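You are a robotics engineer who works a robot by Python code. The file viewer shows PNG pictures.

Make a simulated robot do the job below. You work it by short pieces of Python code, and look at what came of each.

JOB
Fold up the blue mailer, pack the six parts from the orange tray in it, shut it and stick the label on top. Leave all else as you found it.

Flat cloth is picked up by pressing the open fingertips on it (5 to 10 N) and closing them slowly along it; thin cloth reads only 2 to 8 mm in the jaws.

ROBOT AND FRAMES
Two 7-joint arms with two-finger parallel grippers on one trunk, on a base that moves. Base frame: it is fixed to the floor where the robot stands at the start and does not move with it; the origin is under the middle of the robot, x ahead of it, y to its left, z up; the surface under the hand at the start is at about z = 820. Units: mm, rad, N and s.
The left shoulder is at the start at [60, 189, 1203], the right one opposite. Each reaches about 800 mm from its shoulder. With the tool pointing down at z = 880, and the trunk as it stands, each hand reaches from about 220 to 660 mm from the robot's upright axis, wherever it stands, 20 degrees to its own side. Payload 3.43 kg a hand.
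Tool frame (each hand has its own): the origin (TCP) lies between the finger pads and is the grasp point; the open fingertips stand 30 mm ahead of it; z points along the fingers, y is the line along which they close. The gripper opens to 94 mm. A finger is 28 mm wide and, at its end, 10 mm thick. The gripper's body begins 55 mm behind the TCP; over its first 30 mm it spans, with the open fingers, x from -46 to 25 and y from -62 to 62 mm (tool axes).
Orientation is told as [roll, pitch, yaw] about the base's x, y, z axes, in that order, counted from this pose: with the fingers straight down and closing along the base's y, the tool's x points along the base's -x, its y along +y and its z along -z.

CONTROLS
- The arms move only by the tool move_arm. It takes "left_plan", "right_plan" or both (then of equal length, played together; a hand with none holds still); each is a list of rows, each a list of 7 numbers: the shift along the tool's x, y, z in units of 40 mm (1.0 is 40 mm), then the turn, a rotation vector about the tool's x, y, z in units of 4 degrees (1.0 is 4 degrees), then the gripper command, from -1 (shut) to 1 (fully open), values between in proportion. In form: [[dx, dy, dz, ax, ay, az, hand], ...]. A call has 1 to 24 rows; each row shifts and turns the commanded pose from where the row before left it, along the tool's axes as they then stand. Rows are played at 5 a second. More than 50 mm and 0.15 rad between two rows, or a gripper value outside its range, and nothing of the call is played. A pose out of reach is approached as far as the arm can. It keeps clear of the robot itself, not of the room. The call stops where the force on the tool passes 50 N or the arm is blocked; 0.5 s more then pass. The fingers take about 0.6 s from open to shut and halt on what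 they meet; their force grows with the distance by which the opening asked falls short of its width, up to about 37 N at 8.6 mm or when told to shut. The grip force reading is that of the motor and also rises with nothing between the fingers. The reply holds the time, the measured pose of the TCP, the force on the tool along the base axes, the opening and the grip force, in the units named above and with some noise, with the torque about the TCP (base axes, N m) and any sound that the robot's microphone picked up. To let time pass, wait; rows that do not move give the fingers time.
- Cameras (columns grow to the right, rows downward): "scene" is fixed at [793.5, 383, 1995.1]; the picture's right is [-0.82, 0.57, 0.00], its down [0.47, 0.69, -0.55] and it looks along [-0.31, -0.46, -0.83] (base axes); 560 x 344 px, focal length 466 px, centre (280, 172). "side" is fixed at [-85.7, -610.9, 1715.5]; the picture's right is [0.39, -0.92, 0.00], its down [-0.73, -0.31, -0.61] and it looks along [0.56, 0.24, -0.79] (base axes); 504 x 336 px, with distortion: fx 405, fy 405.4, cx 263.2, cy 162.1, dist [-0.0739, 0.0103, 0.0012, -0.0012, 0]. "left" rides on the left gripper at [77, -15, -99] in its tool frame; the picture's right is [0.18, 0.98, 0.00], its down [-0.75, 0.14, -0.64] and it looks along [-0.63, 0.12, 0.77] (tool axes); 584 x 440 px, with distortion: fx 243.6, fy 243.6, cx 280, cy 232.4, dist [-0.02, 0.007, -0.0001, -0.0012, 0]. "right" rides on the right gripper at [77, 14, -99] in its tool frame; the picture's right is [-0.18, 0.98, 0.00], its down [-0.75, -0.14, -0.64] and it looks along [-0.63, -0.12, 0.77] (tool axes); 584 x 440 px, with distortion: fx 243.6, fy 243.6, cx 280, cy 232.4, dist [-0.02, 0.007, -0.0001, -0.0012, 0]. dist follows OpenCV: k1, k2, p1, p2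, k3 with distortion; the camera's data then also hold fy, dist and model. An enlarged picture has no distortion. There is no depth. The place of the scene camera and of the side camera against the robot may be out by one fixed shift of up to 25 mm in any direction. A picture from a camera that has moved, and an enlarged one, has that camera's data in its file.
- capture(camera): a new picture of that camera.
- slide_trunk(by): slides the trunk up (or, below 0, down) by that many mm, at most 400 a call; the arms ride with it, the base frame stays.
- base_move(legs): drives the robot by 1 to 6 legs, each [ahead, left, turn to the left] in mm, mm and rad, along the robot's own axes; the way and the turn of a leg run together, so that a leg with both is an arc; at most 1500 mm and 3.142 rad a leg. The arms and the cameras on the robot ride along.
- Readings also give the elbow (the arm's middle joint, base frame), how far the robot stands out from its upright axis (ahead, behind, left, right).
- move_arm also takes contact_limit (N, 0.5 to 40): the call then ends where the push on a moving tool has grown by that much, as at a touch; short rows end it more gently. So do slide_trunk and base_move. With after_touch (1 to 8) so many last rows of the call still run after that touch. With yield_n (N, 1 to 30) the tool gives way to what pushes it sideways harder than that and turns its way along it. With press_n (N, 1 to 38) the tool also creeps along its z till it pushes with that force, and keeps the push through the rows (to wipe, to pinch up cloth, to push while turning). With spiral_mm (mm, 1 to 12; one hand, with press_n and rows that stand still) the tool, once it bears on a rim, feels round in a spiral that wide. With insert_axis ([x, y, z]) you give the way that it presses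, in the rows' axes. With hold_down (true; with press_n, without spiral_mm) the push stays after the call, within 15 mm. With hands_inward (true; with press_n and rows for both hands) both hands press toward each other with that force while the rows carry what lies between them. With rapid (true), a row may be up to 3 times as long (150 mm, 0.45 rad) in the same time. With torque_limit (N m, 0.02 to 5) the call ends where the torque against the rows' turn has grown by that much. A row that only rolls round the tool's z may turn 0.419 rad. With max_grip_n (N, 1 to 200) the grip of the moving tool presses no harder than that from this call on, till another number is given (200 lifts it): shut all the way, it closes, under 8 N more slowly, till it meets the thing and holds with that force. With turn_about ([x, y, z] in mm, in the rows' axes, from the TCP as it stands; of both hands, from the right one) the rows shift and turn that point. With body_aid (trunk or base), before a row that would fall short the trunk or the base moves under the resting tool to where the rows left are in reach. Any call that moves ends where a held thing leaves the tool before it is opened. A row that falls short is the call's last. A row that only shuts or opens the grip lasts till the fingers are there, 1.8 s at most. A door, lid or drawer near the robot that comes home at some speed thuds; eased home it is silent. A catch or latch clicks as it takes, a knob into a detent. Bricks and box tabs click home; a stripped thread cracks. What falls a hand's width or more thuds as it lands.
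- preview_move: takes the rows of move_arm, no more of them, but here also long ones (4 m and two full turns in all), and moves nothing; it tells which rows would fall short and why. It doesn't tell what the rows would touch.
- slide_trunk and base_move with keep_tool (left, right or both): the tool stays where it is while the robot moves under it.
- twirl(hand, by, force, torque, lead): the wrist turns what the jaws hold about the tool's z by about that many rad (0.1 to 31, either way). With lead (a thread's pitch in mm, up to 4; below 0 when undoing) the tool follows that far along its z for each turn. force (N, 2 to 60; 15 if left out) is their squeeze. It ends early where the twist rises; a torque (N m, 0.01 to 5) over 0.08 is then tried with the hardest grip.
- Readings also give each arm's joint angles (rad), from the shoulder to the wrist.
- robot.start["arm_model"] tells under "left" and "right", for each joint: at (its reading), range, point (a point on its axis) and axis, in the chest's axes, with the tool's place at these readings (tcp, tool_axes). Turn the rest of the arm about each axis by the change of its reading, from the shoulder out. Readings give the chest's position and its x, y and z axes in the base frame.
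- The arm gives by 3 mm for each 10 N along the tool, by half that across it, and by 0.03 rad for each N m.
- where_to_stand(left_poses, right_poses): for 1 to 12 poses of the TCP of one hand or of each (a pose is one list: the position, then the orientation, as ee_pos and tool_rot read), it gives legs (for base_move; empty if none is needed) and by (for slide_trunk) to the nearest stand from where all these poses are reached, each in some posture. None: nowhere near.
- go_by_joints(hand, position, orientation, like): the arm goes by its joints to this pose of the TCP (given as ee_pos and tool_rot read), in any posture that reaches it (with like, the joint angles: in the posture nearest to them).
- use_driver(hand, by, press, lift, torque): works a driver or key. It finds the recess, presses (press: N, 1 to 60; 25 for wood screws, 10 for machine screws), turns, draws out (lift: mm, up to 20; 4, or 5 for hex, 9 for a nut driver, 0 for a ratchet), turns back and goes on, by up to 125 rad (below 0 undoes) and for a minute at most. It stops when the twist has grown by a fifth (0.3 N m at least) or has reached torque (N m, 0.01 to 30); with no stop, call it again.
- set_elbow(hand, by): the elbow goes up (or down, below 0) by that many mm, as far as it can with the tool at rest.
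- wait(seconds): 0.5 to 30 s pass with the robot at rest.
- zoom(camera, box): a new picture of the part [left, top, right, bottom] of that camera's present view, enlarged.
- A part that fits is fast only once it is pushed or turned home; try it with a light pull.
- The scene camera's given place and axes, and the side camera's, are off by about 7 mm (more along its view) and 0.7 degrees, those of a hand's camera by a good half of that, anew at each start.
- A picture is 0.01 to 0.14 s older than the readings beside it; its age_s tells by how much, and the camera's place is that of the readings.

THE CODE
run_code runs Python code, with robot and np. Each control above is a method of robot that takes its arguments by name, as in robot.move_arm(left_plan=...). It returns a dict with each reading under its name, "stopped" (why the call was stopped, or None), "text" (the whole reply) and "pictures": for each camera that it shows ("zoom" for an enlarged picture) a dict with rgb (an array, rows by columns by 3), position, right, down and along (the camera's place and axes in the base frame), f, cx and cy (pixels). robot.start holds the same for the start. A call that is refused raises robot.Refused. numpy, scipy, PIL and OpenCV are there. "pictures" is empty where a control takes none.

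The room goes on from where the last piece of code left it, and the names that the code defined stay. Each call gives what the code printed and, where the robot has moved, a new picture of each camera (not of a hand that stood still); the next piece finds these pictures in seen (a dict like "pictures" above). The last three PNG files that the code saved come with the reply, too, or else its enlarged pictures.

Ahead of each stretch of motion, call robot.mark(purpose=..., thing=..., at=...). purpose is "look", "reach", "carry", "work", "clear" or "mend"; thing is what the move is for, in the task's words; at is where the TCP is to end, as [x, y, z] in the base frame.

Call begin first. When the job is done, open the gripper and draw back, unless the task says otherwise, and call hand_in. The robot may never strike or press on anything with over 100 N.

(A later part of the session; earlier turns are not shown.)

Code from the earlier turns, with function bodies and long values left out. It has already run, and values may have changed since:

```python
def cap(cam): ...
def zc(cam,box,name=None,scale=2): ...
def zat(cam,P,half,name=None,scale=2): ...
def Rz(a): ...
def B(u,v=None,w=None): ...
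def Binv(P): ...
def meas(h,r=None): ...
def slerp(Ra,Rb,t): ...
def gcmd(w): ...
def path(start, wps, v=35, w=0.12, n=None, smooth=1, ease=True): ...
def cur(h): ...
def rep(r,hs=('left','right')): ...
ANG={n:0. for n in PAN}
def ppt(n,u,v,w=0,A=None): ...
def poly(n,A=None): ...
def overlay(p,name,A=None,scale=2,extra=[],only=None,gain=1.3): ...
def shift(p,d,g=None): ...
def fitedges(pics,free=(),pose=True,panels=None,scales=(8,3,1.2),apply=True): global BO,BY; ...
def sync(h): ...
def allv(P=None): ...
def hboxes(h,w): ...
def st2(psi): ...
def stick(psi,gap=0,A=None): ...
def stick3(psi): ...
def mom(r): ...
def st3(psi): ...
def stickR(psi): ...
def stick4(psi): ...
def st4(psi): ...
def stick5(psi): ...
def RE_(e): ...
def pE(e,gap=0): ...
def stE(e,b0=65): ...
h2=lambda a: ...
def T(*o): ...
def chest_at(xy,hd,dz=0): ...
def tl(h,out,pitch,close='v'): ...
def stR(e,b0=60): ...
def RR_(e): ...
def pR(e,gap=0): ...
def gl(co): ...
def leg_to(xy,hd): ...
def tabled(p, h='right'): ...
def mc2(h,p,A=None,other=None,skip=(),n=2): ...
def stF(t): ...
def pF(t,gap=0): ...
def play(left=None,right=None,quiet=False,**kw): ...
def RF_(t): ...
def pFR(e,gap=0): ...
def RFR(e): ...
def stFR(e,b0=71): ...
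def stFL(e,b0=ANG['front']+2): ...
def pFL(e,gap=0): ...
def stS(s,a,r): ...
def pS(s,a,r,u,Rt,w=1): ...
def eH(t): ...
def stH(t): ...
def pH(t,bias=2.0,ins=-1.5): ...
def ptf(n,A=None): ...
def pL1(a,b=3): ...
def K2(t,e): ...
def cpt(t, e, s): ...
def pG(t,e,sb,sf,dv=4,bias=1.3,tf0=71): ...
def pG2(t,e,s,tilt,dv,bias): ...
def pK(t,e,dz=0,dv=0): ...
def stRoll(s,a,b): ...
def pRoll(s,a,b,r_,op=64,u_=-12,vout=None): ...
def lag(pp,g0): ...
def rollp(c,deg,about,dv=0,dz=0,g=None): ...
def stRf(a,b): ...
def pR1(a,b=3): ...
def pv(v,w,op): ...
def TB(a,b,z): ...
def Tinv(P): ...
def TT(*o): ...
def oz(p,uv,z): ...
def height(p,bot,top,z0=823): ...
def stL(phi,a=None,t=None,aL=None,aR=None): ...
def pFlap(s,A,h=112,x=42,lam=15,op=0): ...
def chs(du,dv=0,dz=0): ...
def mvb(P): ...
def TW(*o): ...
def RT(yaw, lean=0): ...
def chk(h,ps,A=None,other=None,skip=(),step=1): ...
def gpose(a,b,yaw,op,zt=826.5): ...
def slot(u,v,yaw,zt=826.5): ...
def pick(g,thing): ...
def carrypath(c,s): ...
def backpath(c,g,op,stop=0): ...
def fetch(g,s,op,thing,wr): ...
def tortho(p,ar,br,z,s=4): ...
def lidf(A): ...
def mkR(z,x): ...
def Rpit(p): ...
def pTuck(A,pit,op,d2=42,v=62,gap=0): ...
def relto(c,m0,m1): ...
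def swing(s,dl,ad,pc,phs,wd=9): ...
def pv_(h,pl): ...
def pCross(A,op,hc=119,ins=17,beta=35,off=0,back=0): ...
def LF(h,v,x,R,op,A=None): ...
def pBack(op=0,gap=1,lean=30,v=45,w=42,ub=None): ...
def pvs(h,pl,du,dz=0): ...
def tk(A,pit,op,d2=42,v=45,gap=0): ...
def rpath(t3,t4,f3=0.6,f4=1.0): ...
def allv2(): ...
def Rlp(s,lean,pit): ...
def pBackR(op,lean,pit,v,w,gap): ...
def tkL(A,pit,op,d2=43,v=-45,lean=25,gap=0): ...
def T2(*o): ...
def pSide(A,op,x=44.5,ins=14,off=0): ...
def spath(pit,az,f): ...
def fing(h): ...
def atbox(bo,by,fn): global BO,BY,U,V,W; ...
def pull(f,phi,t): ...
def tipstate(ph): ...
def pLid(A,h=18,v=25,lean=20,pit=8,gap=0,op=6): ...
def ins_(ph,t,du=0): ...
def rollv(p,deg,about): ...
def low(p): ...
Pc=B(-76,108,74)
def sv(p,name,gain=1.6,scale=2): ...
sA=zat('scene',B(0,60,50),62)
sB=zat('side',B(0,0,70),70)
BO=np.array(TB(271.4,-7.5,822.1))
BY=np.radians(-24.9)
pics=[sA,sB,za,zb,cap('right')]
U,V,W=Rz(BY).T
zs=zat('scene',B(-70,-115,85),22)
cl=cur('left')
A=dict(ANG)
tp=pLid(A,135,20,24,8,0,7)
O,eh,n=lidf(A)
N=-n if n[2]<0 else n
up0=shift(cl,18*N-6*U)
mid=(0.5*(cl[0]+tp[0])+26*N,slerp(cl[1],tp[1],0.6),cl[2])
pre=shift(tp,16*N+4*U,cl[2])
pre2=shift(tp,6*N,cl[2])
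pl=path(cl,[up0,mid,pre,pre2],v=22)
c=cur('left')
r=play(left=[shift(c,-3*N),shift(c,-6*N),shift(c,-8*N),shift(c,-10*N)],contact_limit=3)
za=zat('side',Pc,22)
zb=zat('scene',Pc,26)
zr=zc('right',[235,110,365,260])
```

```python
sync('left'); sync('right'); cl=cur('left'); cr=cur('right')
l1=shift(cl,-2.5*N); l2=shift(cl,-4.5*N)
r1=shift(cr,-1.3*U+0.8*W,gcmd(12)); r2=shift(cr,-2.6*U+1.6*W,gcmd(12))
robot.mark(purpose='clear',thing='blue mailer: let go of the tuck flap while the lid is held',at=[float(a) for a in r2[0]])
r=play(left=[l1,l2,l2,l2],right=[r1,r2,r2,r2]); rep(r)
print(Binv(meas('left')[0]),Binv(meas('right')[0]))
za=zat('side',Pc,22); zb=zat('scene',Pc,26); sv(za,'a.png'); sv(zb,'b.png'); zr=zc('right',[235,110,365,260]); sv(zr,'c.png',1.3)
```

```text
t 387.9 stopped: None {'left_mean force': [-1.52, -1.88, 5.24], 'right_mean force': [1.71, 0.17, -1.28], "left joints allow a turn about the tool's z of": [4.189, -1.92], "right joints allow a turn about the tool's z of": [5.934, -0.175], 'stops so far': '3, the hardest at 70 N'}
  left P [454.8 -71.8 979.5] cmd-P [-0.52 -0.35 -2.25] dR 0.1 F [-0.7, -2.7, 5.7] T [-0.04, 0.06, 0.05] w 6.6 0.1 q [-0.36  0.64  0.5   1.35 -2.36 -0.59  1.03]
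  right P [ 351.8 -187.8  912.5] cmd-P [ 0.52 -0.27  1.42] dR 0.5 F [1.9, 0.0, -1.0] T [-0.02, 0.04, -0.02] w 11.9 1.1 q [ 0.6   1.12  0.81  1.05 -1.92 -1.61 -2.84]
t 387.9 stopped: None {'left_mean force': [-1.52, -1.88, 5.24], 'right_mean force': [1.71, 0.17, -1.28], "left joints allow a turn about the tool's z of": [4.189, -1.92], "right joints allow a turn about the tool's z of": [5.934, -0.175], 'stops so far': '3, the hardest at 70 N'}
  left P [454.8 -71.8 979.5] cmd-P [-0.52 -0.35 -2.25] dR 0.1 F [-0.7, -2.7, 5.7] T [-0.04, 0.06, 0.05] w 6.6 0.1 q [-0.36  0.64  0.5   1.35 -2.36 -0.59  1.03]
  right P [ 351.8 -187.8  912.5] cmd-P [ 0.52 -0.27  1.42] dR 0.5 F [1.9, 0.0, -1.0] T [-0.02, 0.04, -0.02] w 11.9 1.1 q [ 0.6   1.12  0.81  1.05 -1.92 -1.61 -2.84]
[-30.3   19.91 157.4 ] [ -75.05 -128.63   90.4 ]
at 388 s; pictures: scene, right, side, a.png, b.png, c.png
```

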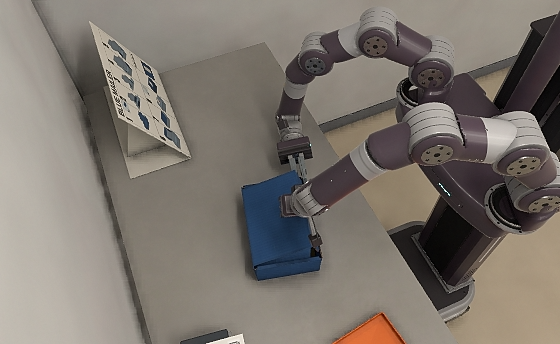

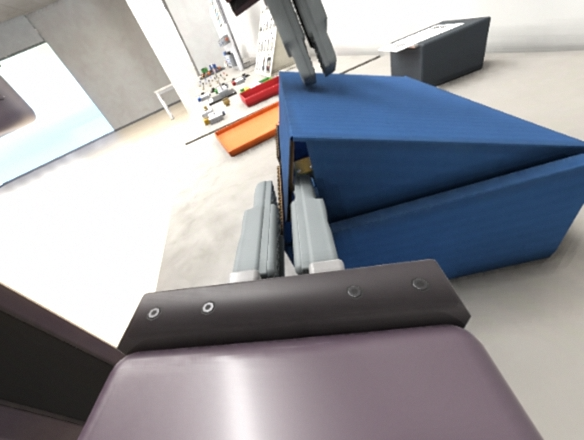

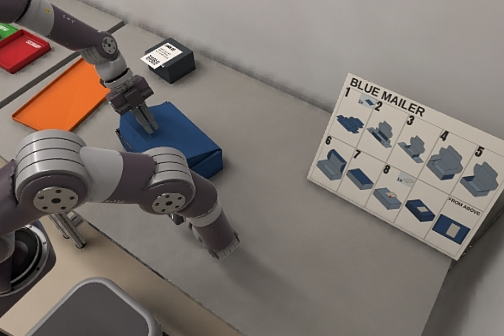

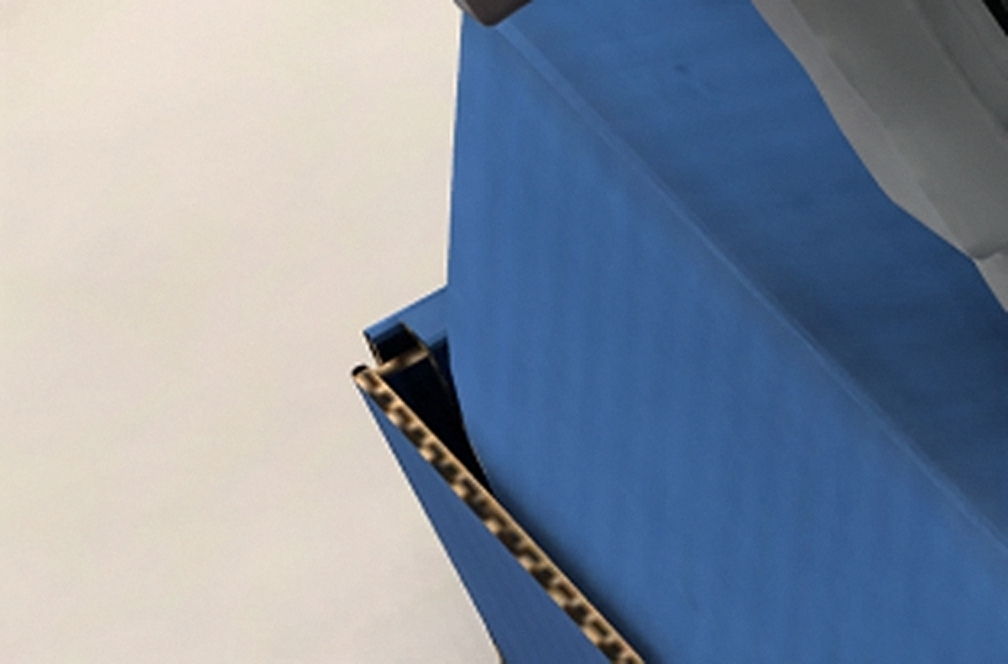

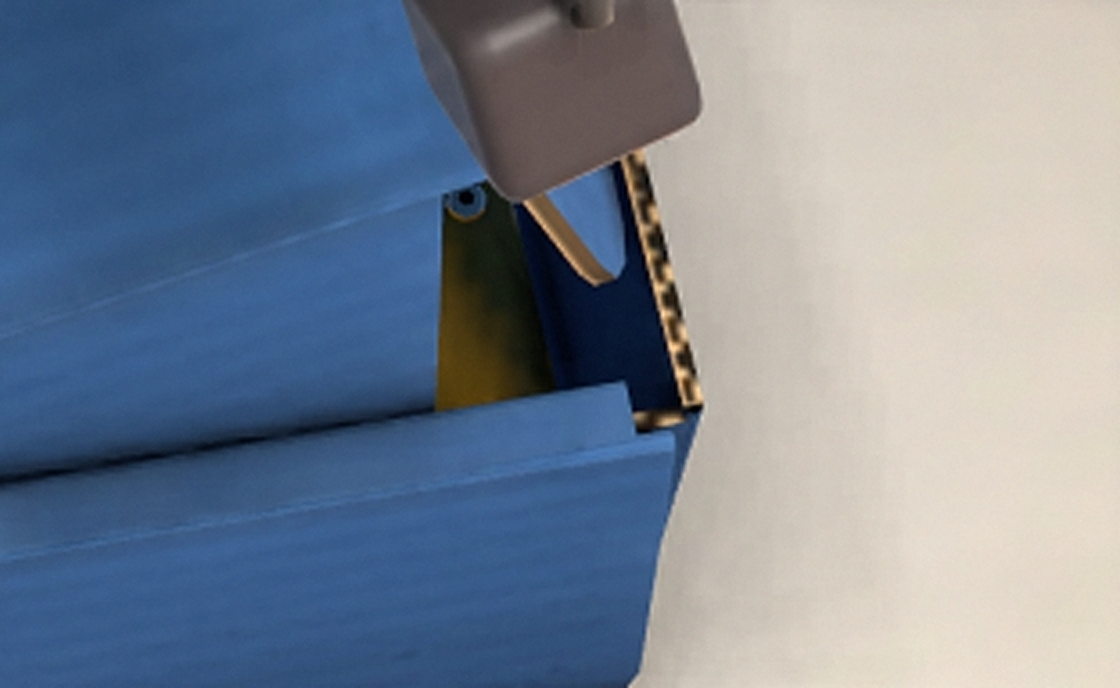

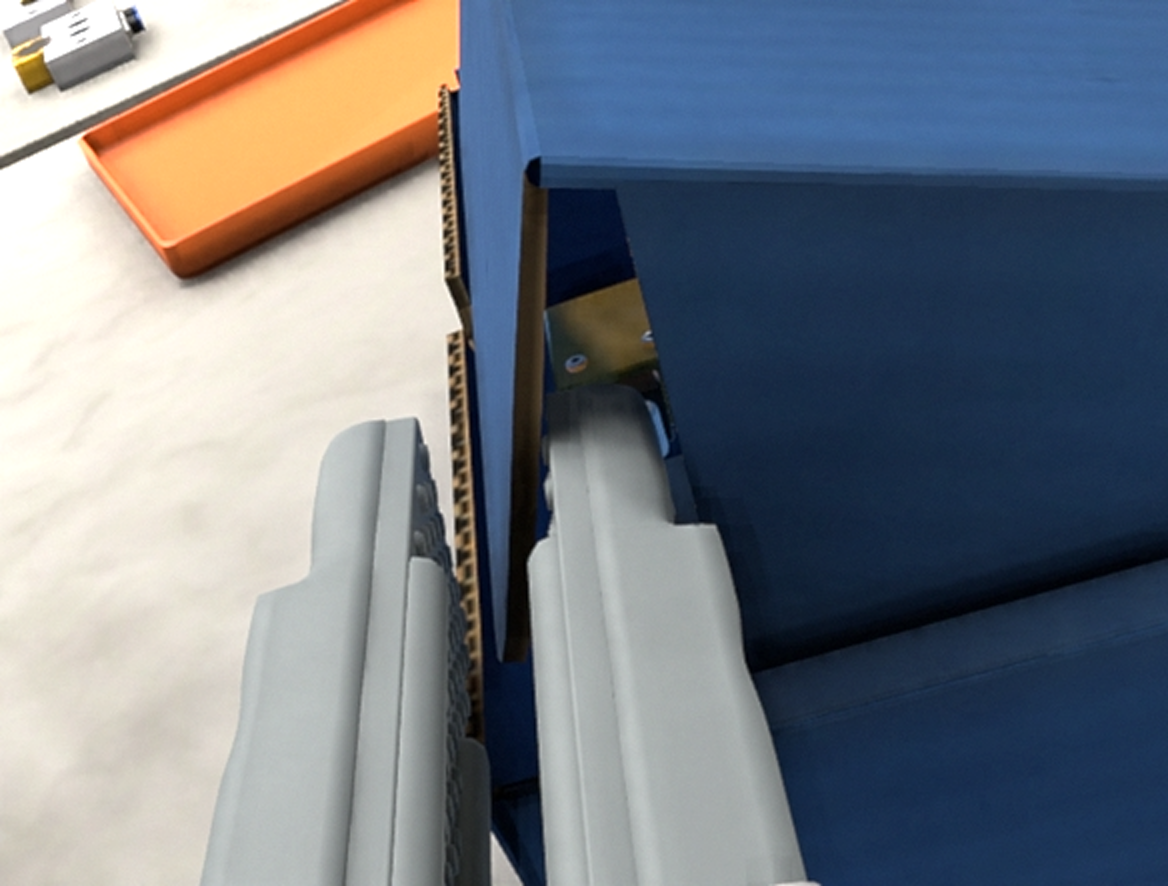

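```python
cr=cur('right')
pl=[shift(cr,-4*V+0.3*U+0.3*W),shift(cr,-10*V+0.5*U+1*W),shift(cr,-18*V+0.5*U+2*W),shift(cr,-34*V+3*W)]
robot.mark(purpose='clear',thing='blue mailer: draw the fingers off the tuck flap',at=[float(a) for a in pl[-1][0]])
r=play(right=pl,contact_limit=7); rep(r)
print(Binv(meas('left')[0]),Binv(meas('right')[0]))
za=zat('side',Pc,22); zb=zat('scene',Pc,26); sv(za,'a.png'); sv(zb,'b.png'); zr=zc('right',[235,110,365,260]); sv(zr,'c.png',1.3)
```

```text
t 389.8 stopped: None {"right joints allow a turn about the tool's z of": [5.934, -0.175], 'stops so far': '3, the hardest at 70 N'}
  right P [ 336.4 -216.5  917.6] cmd-P [ 1.64 -2.43 -0.68] dR 0.4 F [0.9, -0.1, 0.4] T [-0.01, -0.04, -0.03] w 11.8 0.0 q [ 0.68  1.13  0.78  1.03 -2.   -1.65 -2.81]
t 389.8 stopped: None {"right joints allow a turn about the tool's z of": [5.934, -0.175], 'stops so far': '3, the hardest at 70 N'}
  left P [454.  -72.4 978.1] cmd-P [ 0.28  0.25 -0.85] dR 0.1 F [-0.1, -0.6, 2.9] T [-0.05, 0.06, -0.01] w 6.7 0.1 q [-0.36  0.64  0.5   1.35 -2.36 -0.59  1.03]
  right P [ 336.4 -216.5  917.6] cmd-P [ 1.64 -2.43 -0.68] dR 0.4 F [0.9, -0.1, 0.4] T [-0.01, -0.04, -0.03] w 11.8 0.0 q [ 0.68  1.13  0.78  1.03 -2.   -1.65 -2.81]
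[-30.77  19.03 156.  ] [ -76.97 -161.14   95.5 ]
at 390 s; pictures: scene, right, side, a.png, b.png, c.png
```

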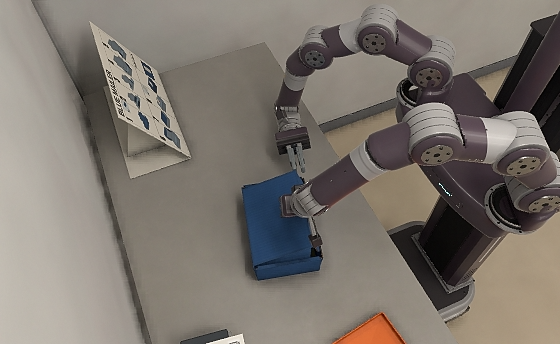

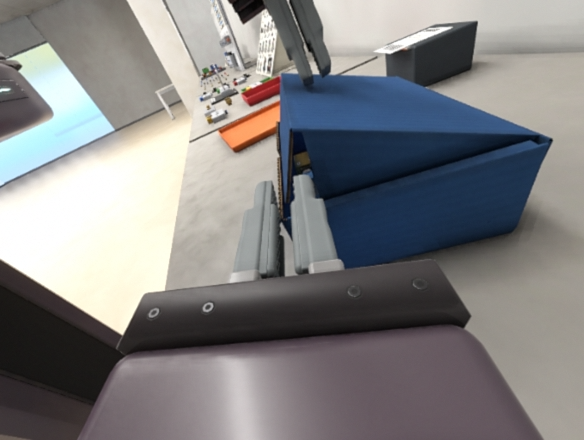

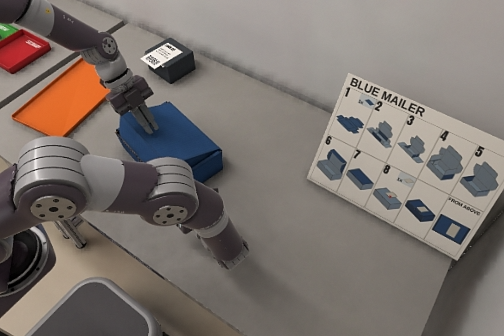

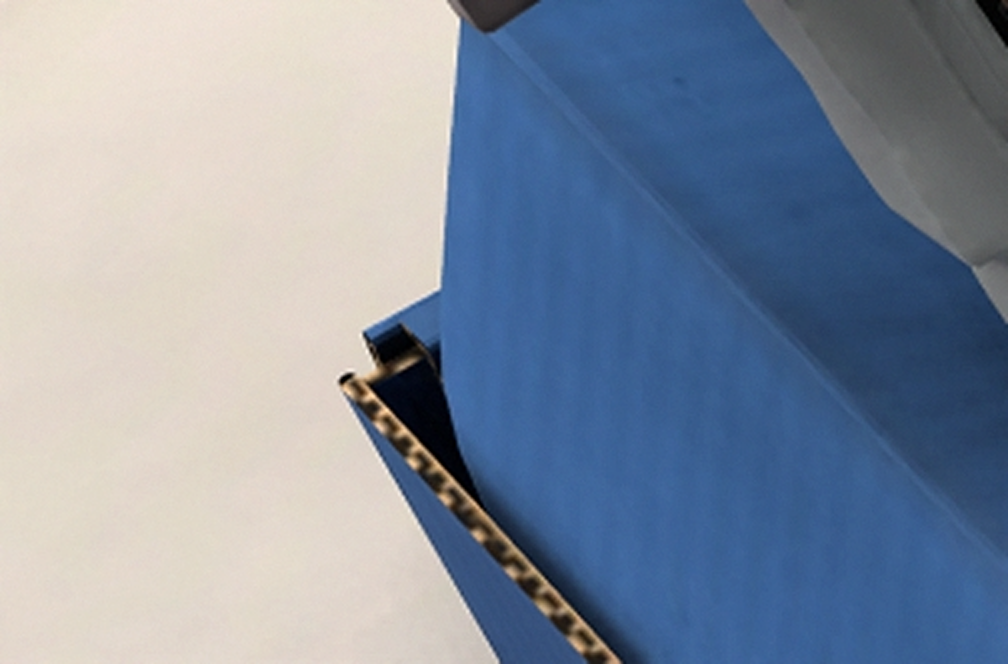

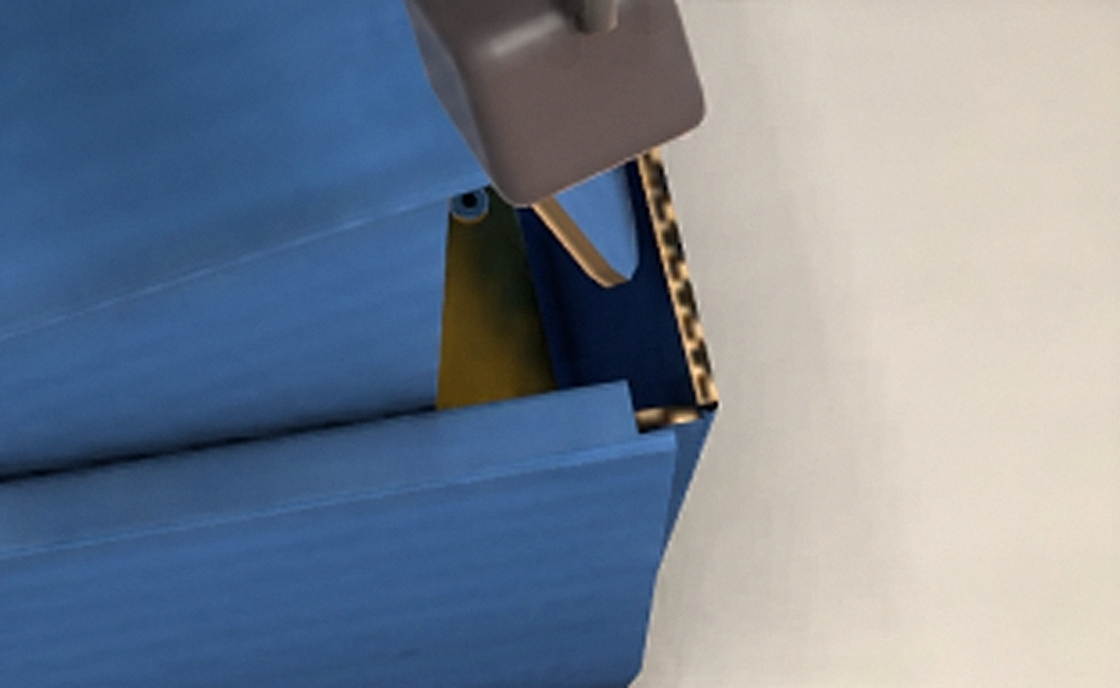

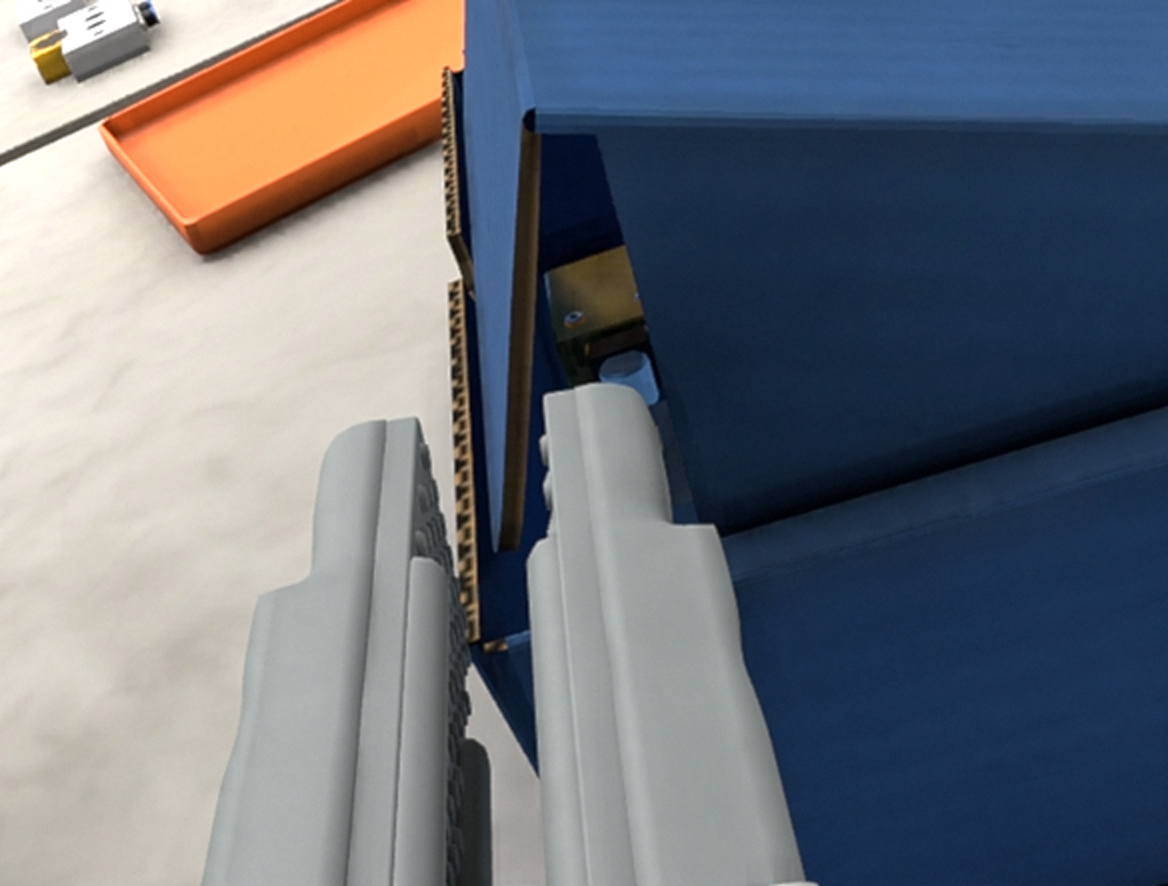

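```python
ANG.update(dict(front=83.5,lid=74.5,tuck=88))
pics=[zat('scene',B(0,60,50),62),zat('side',B(0,0,70),70),za,zb,cap('left'),cap('right')]
fitedges(pics,free=('front','back','lid','tuck'),scales=(1.5,0.8)); U,V,W=Rz(BY).T
print('phi',ANG['lid']+ANG['back']-90, Binv(ppt('tuck',154.45+159+67,0)))
for z in (838,842,846,850,854):
    print(z,'scene edge',Binv(TB(*oz(zb,(520,212),z))).round(1),Binv(TB(*oz(zb,(555,386),z))).round(1),'right',Binv(TB(*oz(zr,(545,277),z))).round(1),Binv(TB(*oz(zr,(560,338),z))).round(1))
print(Binv(T2((zb,(469,201)),(zr,(573,317)))[0]))
overlay(pics[5],'a.png'); overlay(pics[0],'b.png')
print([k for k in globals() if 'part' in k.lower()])
```

```text
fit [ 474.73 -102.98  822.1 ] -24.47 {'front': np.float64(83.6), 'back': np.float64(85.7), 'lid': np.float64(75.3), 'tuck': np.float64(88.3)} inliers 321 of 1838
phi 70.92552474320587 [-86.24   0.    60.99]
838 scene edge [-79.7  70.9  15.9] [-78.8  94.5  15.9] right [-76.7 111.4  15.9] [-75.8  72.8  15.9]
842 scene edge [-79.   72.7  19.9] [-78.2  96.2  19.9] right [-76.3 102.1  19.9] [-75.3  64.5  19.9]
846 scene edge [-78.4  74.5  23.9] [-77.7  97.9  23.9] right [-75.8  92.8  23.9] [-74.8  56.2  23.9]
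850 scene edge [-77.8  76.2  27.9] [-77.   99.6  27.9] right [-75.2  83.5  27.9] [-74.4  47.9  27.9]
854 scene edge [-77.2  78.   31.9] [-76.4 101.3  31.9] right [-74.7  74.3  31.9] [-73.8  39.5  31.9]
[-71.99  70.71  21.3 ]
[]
at 390 s; pictures: a.png, b.png
```

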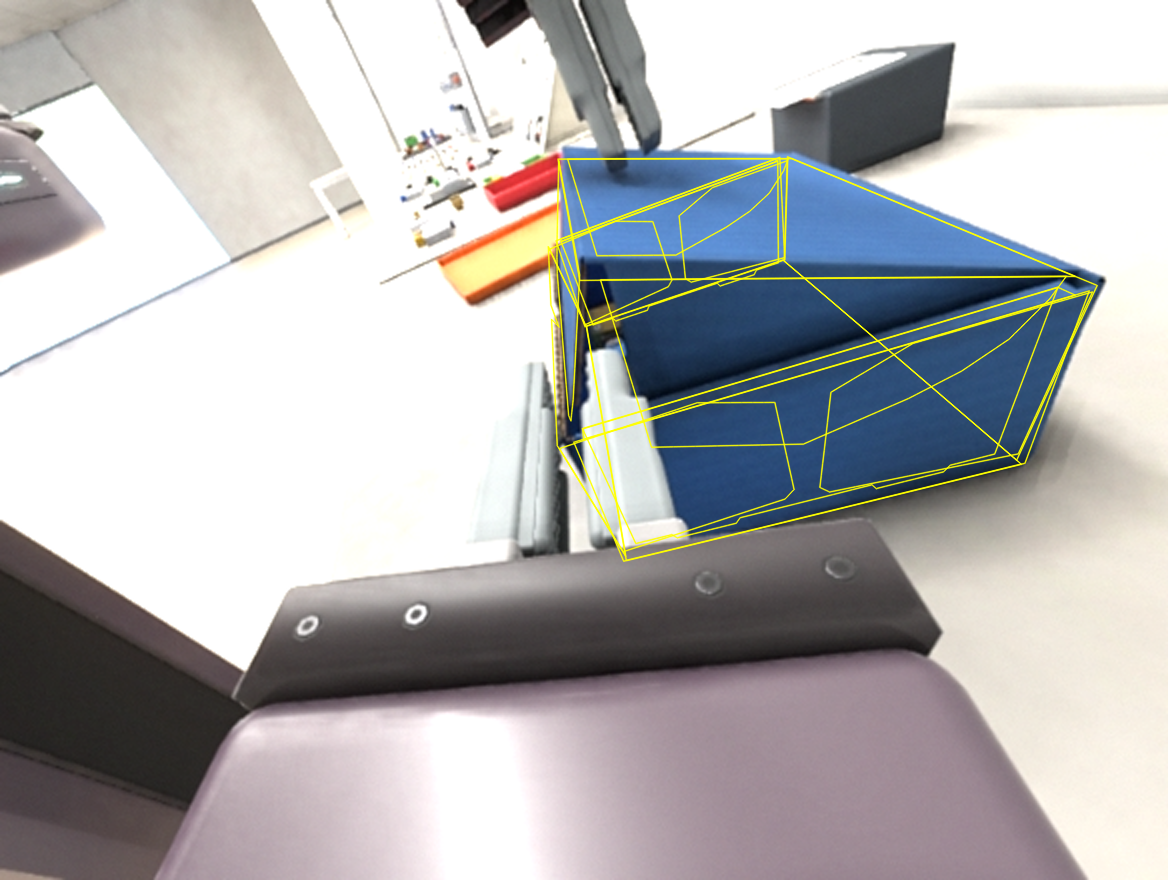

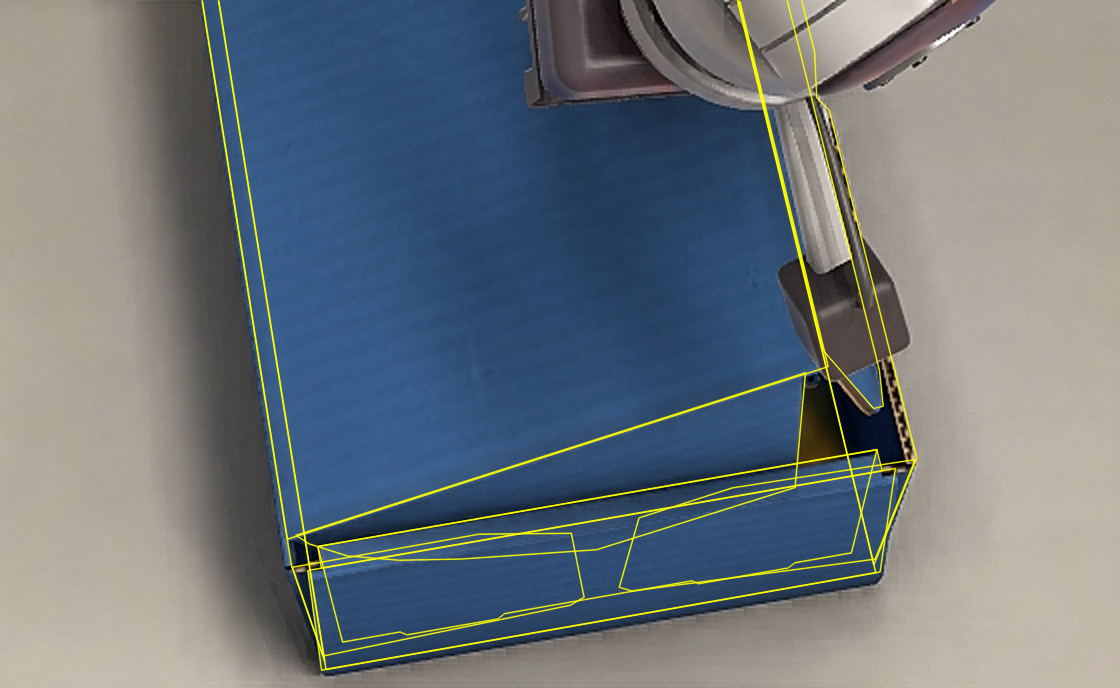

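```python
cl=cur('left'); tipl=np.array([14,-13.5,30.]); Cp=Binv(cl[0]+cl[1]@tipl); Hb=Binv(ppt('lid',154.45,0,-0.75)); print(Cp,Hb)
rad=np.hypot(Cp[0]-Hb[0],Cp[2]-Hb[2]); a0=np.degrees(np.arctan2(Cp[2]-Hb[2],Hb[0]-Cp[0])); print(rad,a0)
def arcp(a,du=0): return (B(Hb[0]+du-rad*np.cos(np.radians(a)),Cp[1],Hb[2]+rad*np.sin(np.radians(a)))-cl[1]@tipl,cl[1],cl[2])
aa=np.linspace(a0,0,9)[1:]
pl=[arcp(a,-2.0*(a0-a)/a0) for a in aa]
print(pv_('left',pl)[:200]); print(mc2('left',pl[-1],stL(90),cur('right'),n=4))
robot.mark(purpose='work',thing='blue mailer: press the lid shut',at=[float(a) for a in pl[-1][0]])
r=play(left=pl,contact_limit=12); rep(r)
m=meas('left'); print(Binv(m[0]+m[1]@tipl))
za=zat('side',B(0,0,60),70); zb=zat('scene',B(0,40,60),70); sv(za,'a.png'); sv(zb,'b.png'); sv(cap('right'),'c.png',1.1)
```

```text
[-40.06  20.08 120.47] [87.06 -0.   71.94]
136.06785405708482 20.895647892358024
every row is in reach
f-/lid 1 f+/lid 3 f-/tuck 21 F-/lid 22
t 392.3 stopped: stopped in row 8 (left hand): the force on the tool changed by as much as was asked; the commanded pose now lies on the row's line, as far along as the tool got {"left joints allow a turn about the tool's z of": [4.189, -2.094], 'stops so far': '3, the hardest at 70 N', 'stopped in row 8 (left hand)': "the force on the tool changed by as much as was asked; the commanded pose now lies on the row's line, as far along as the tool got"}
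  left P [446.4 -70.1 940.7] cmd-P [ -2.09   2.49 -11.98] dR 0.1 F [-0.7, -0.3, 3.4] T [-0.02, 0.04, 0.03] w 6.7 0.1 q [-0.37  0.69  0.56  1.33 -2.26 -0.53  0.92]
t 392.3 stopped: stopped in row 8 (left hand): the force on the tool changed by as much as was asked; the commanded pose now lies on the row's line, as far along as the tool got {"left joints allow a turn about the tool's z of": [4.189, -2.094], 'stops so far': '3, the hardest at 70 N', 'stopped in row 8 (left hand)': "the force on the tool changed by as much as was asked; the commanded pose now lies on the row's line, as far along as the tool got"}
  left P [446.4 -70.1 940.7] cmd-P [0. 0. 0.] dR 0.0 F [-0.7, -0.3, 3.4] T [-0.02, 0.04, 0.03] w 6.7 0.1 q [-0.37  0.69  0.56  1.33 -2.26 -0.53  0.92]
  right P [ 336.5 -216.4  917.7] cmd-P [ 1.54 -2.53 -0.78] dR 0.5 F [-0.3, -0.5, -0.5] T [0.03, 0.04, 0.02] w 11.8 0.1 q [ 0.68  1.13  0.78  1.03 -2.   -1.65 -2.81]
[-48.13  18.62  83.93]
at 392 s; pictures: scene, left, side, a.png, b.png, c.png
```

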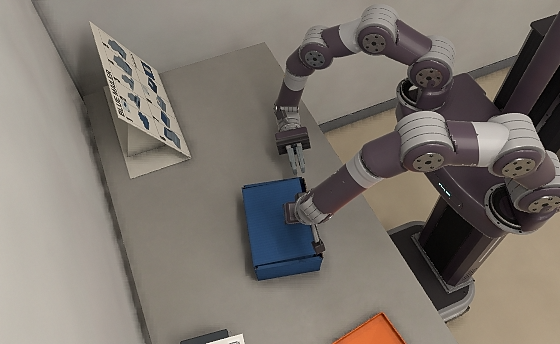

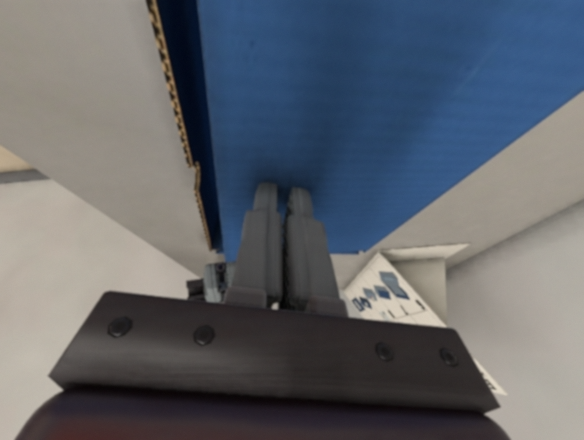

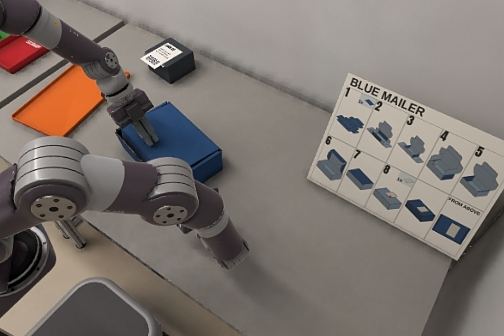

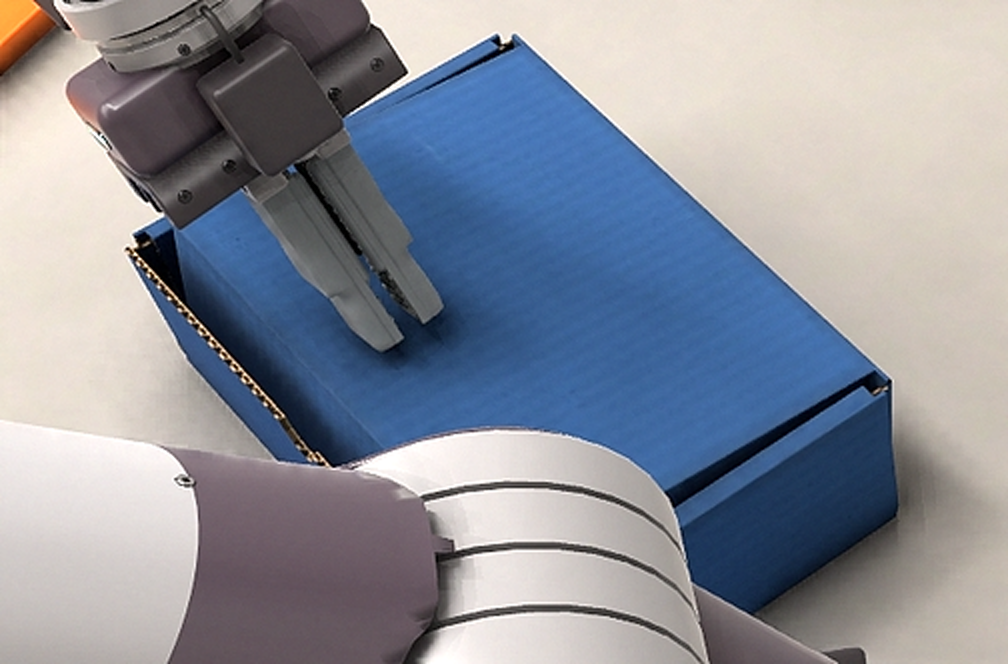

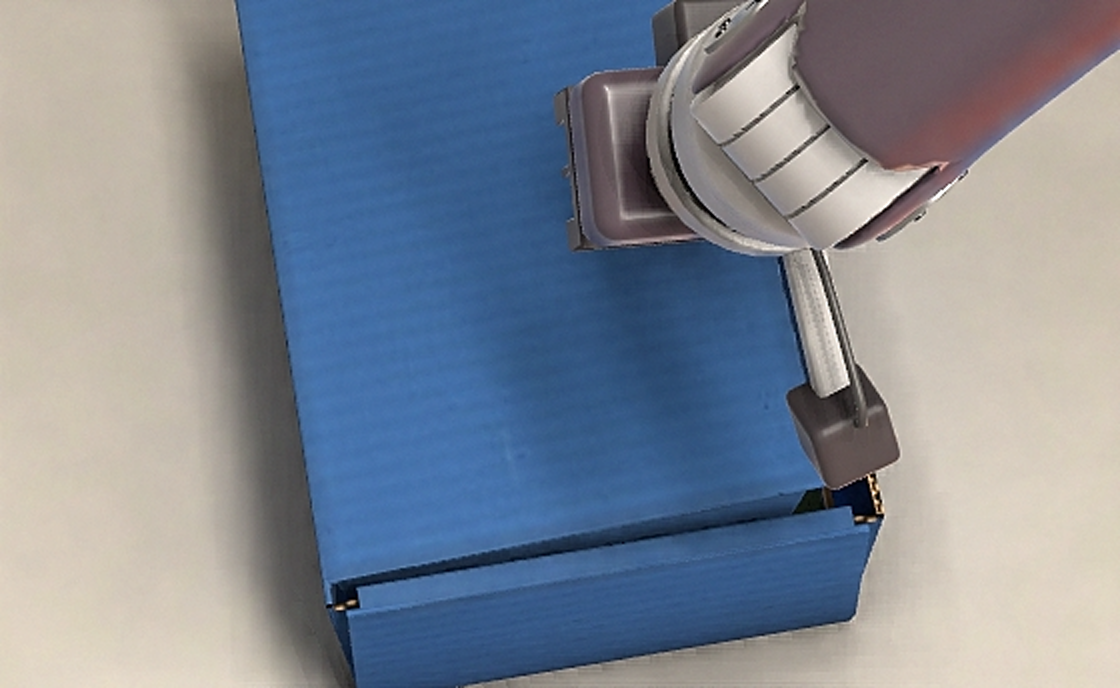

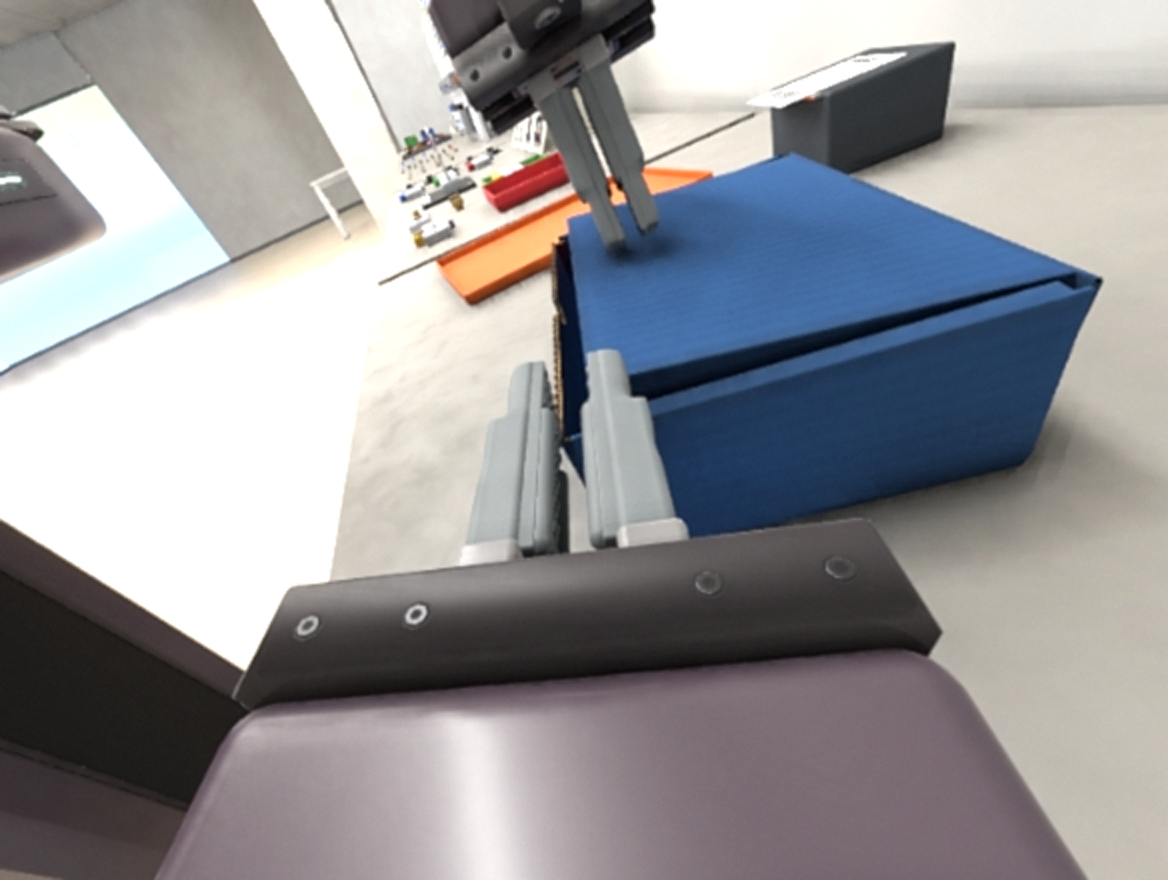

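```python
sync('left')
ANG.update(dict(front=83.6,back=85.7,lid=90,tuck=88))
pics=[za,zb,cap('left'),cap('right')]
fitedges(pics,free=('front','back','lid'),scales=(1.5,0.8)); U,V,W=Rz(BY).T
print('phi',ANG['lid']+ANG['back']-90, Binv(ppt('tuck',154.45+159+67,0)),Binv(ppt('lid',154.45+159,0)))
z1=zc('left',[120,0,280,130]); sv(z1,'a.png',3.0)
z2=zat('scene',B(-78,-40,60),40); sv(z2,'b.png',3.0)
z3=zat('side',B(-78,60,60),30); sv(z3,'c.png',3.0)
print(Binv(z1['position']))
```

```text
fit [ 472.12 -105.06  822.1 ] -24.97 {'front': np.float64(83.7), 'back': np.float64(83.5), 'lid': np.float64(87.7)} inliers 265 of 1684
phi 81.1988086536877 [-79.17  -0.    30.07] [-67.45   0.    95.27]
[-61.14 129.8  166.82]
at 392 s; pictures: a.png, b.png, c.png
```

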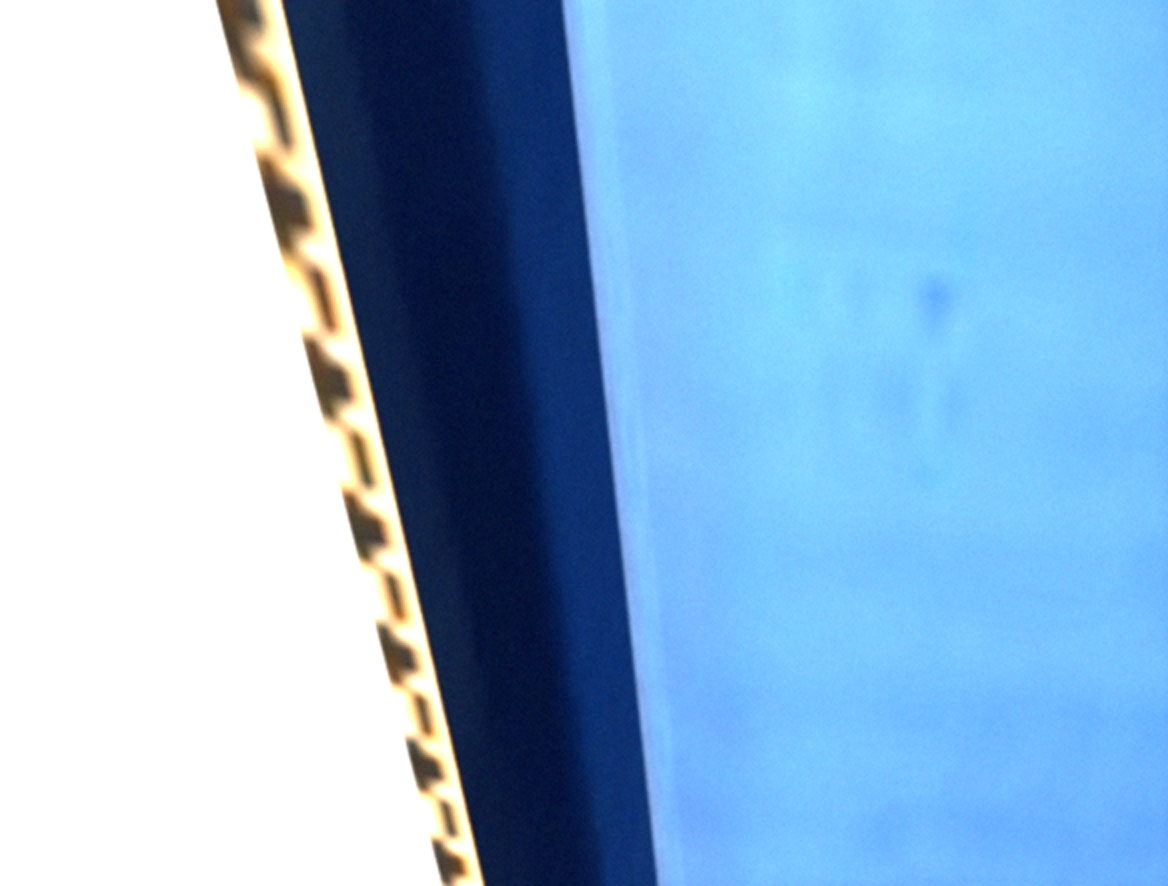

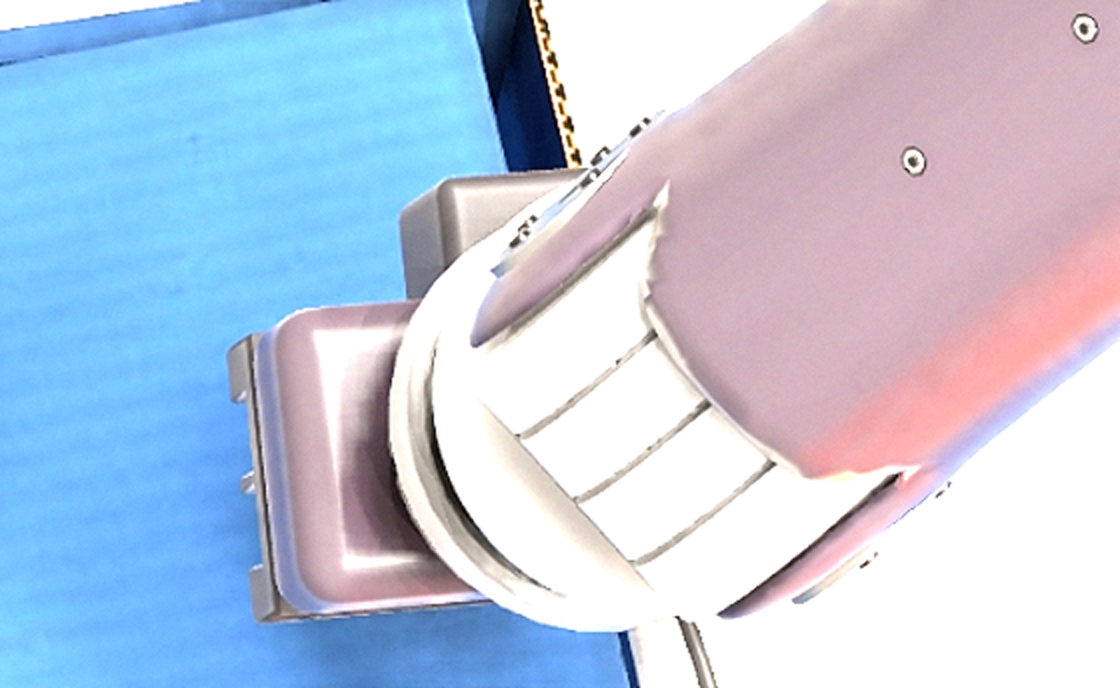

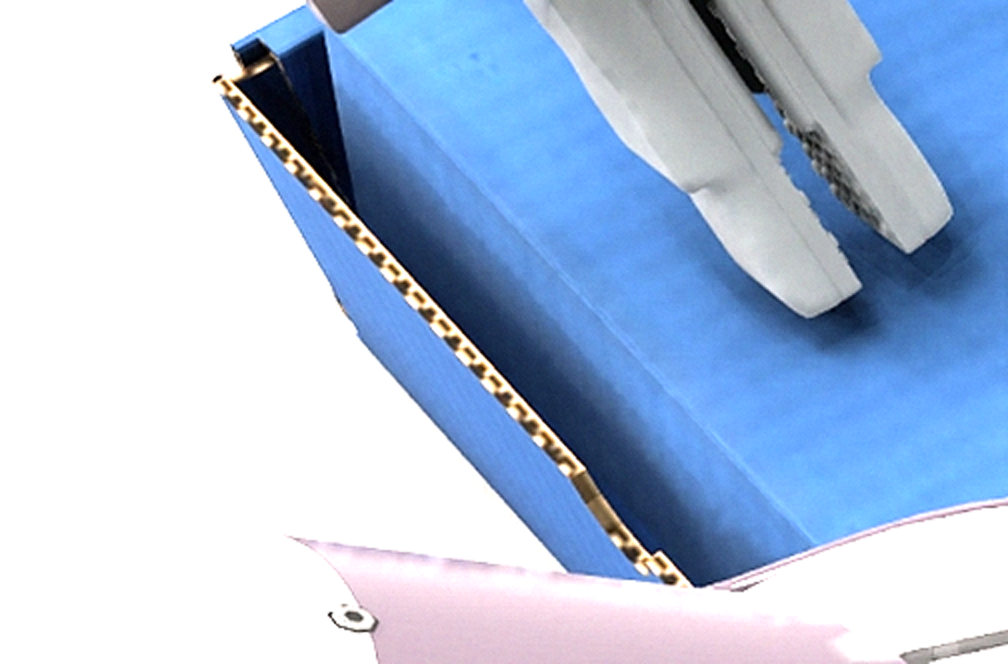

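```python
BO=np.array([474.2,-102.6,822.1]); BY=np.radians(-24.6); ANG.update(dict(front=83.6,back=85.7,lid=90,tuck=88)); U,V,W=Rz(BY).T
def ob(p,uv,w): return Binv(TB(*oz(p,uv,822.1+w))).round(1)
for nm,uv,ws in [('wall top inner',(310,100),(72,)),('wall top inner',(480,870),(72,)),('crease',(575,100),(84,)),('crease',(655,870),(84,)),('tip',(487,100),(10,17,24)),('tip',(600,870),(10,17,24)),('band',(360,100),(0,40,60))]:
    print(nm,[ob(z1,uv,w).tolist() for w in ws])
overlay(za,'a.png',only=['lid','front','back','outL','outR','spineR','spineL']); overlay(zb,'b.png',only=['lid','front','back','outL','outR','spineR','spineL']); overlay(cap('right'),'c.png',only=['lid','front','back','outL','outR','spineR','spineL'])
```

```text
wall top inner [[-85.8, 83.5, 72.0]]
wall top inner [[-86.3, 39.9, 72.0]]
crease [[-72.4, 90.5, 84.0]]
crease [[-72.7, 52.1, 84.0]]
tip [[-89.0, 56.8, 10.0], [-87.7, 59.9, 17.0], [-86.4, 63.1, 24.0]]
tip [[-89.2, -15.6, 10.0], [-87.9, -9.3, 17.0], [-86.7, -2.9, 24.0]]
band [[-100.7, 50.9, 0.0], [-91.2, 69.2, 40.0], [-86.4, 78.3, 60.0]]
at 392 s; pictures: a.png, b.png, c.png
```

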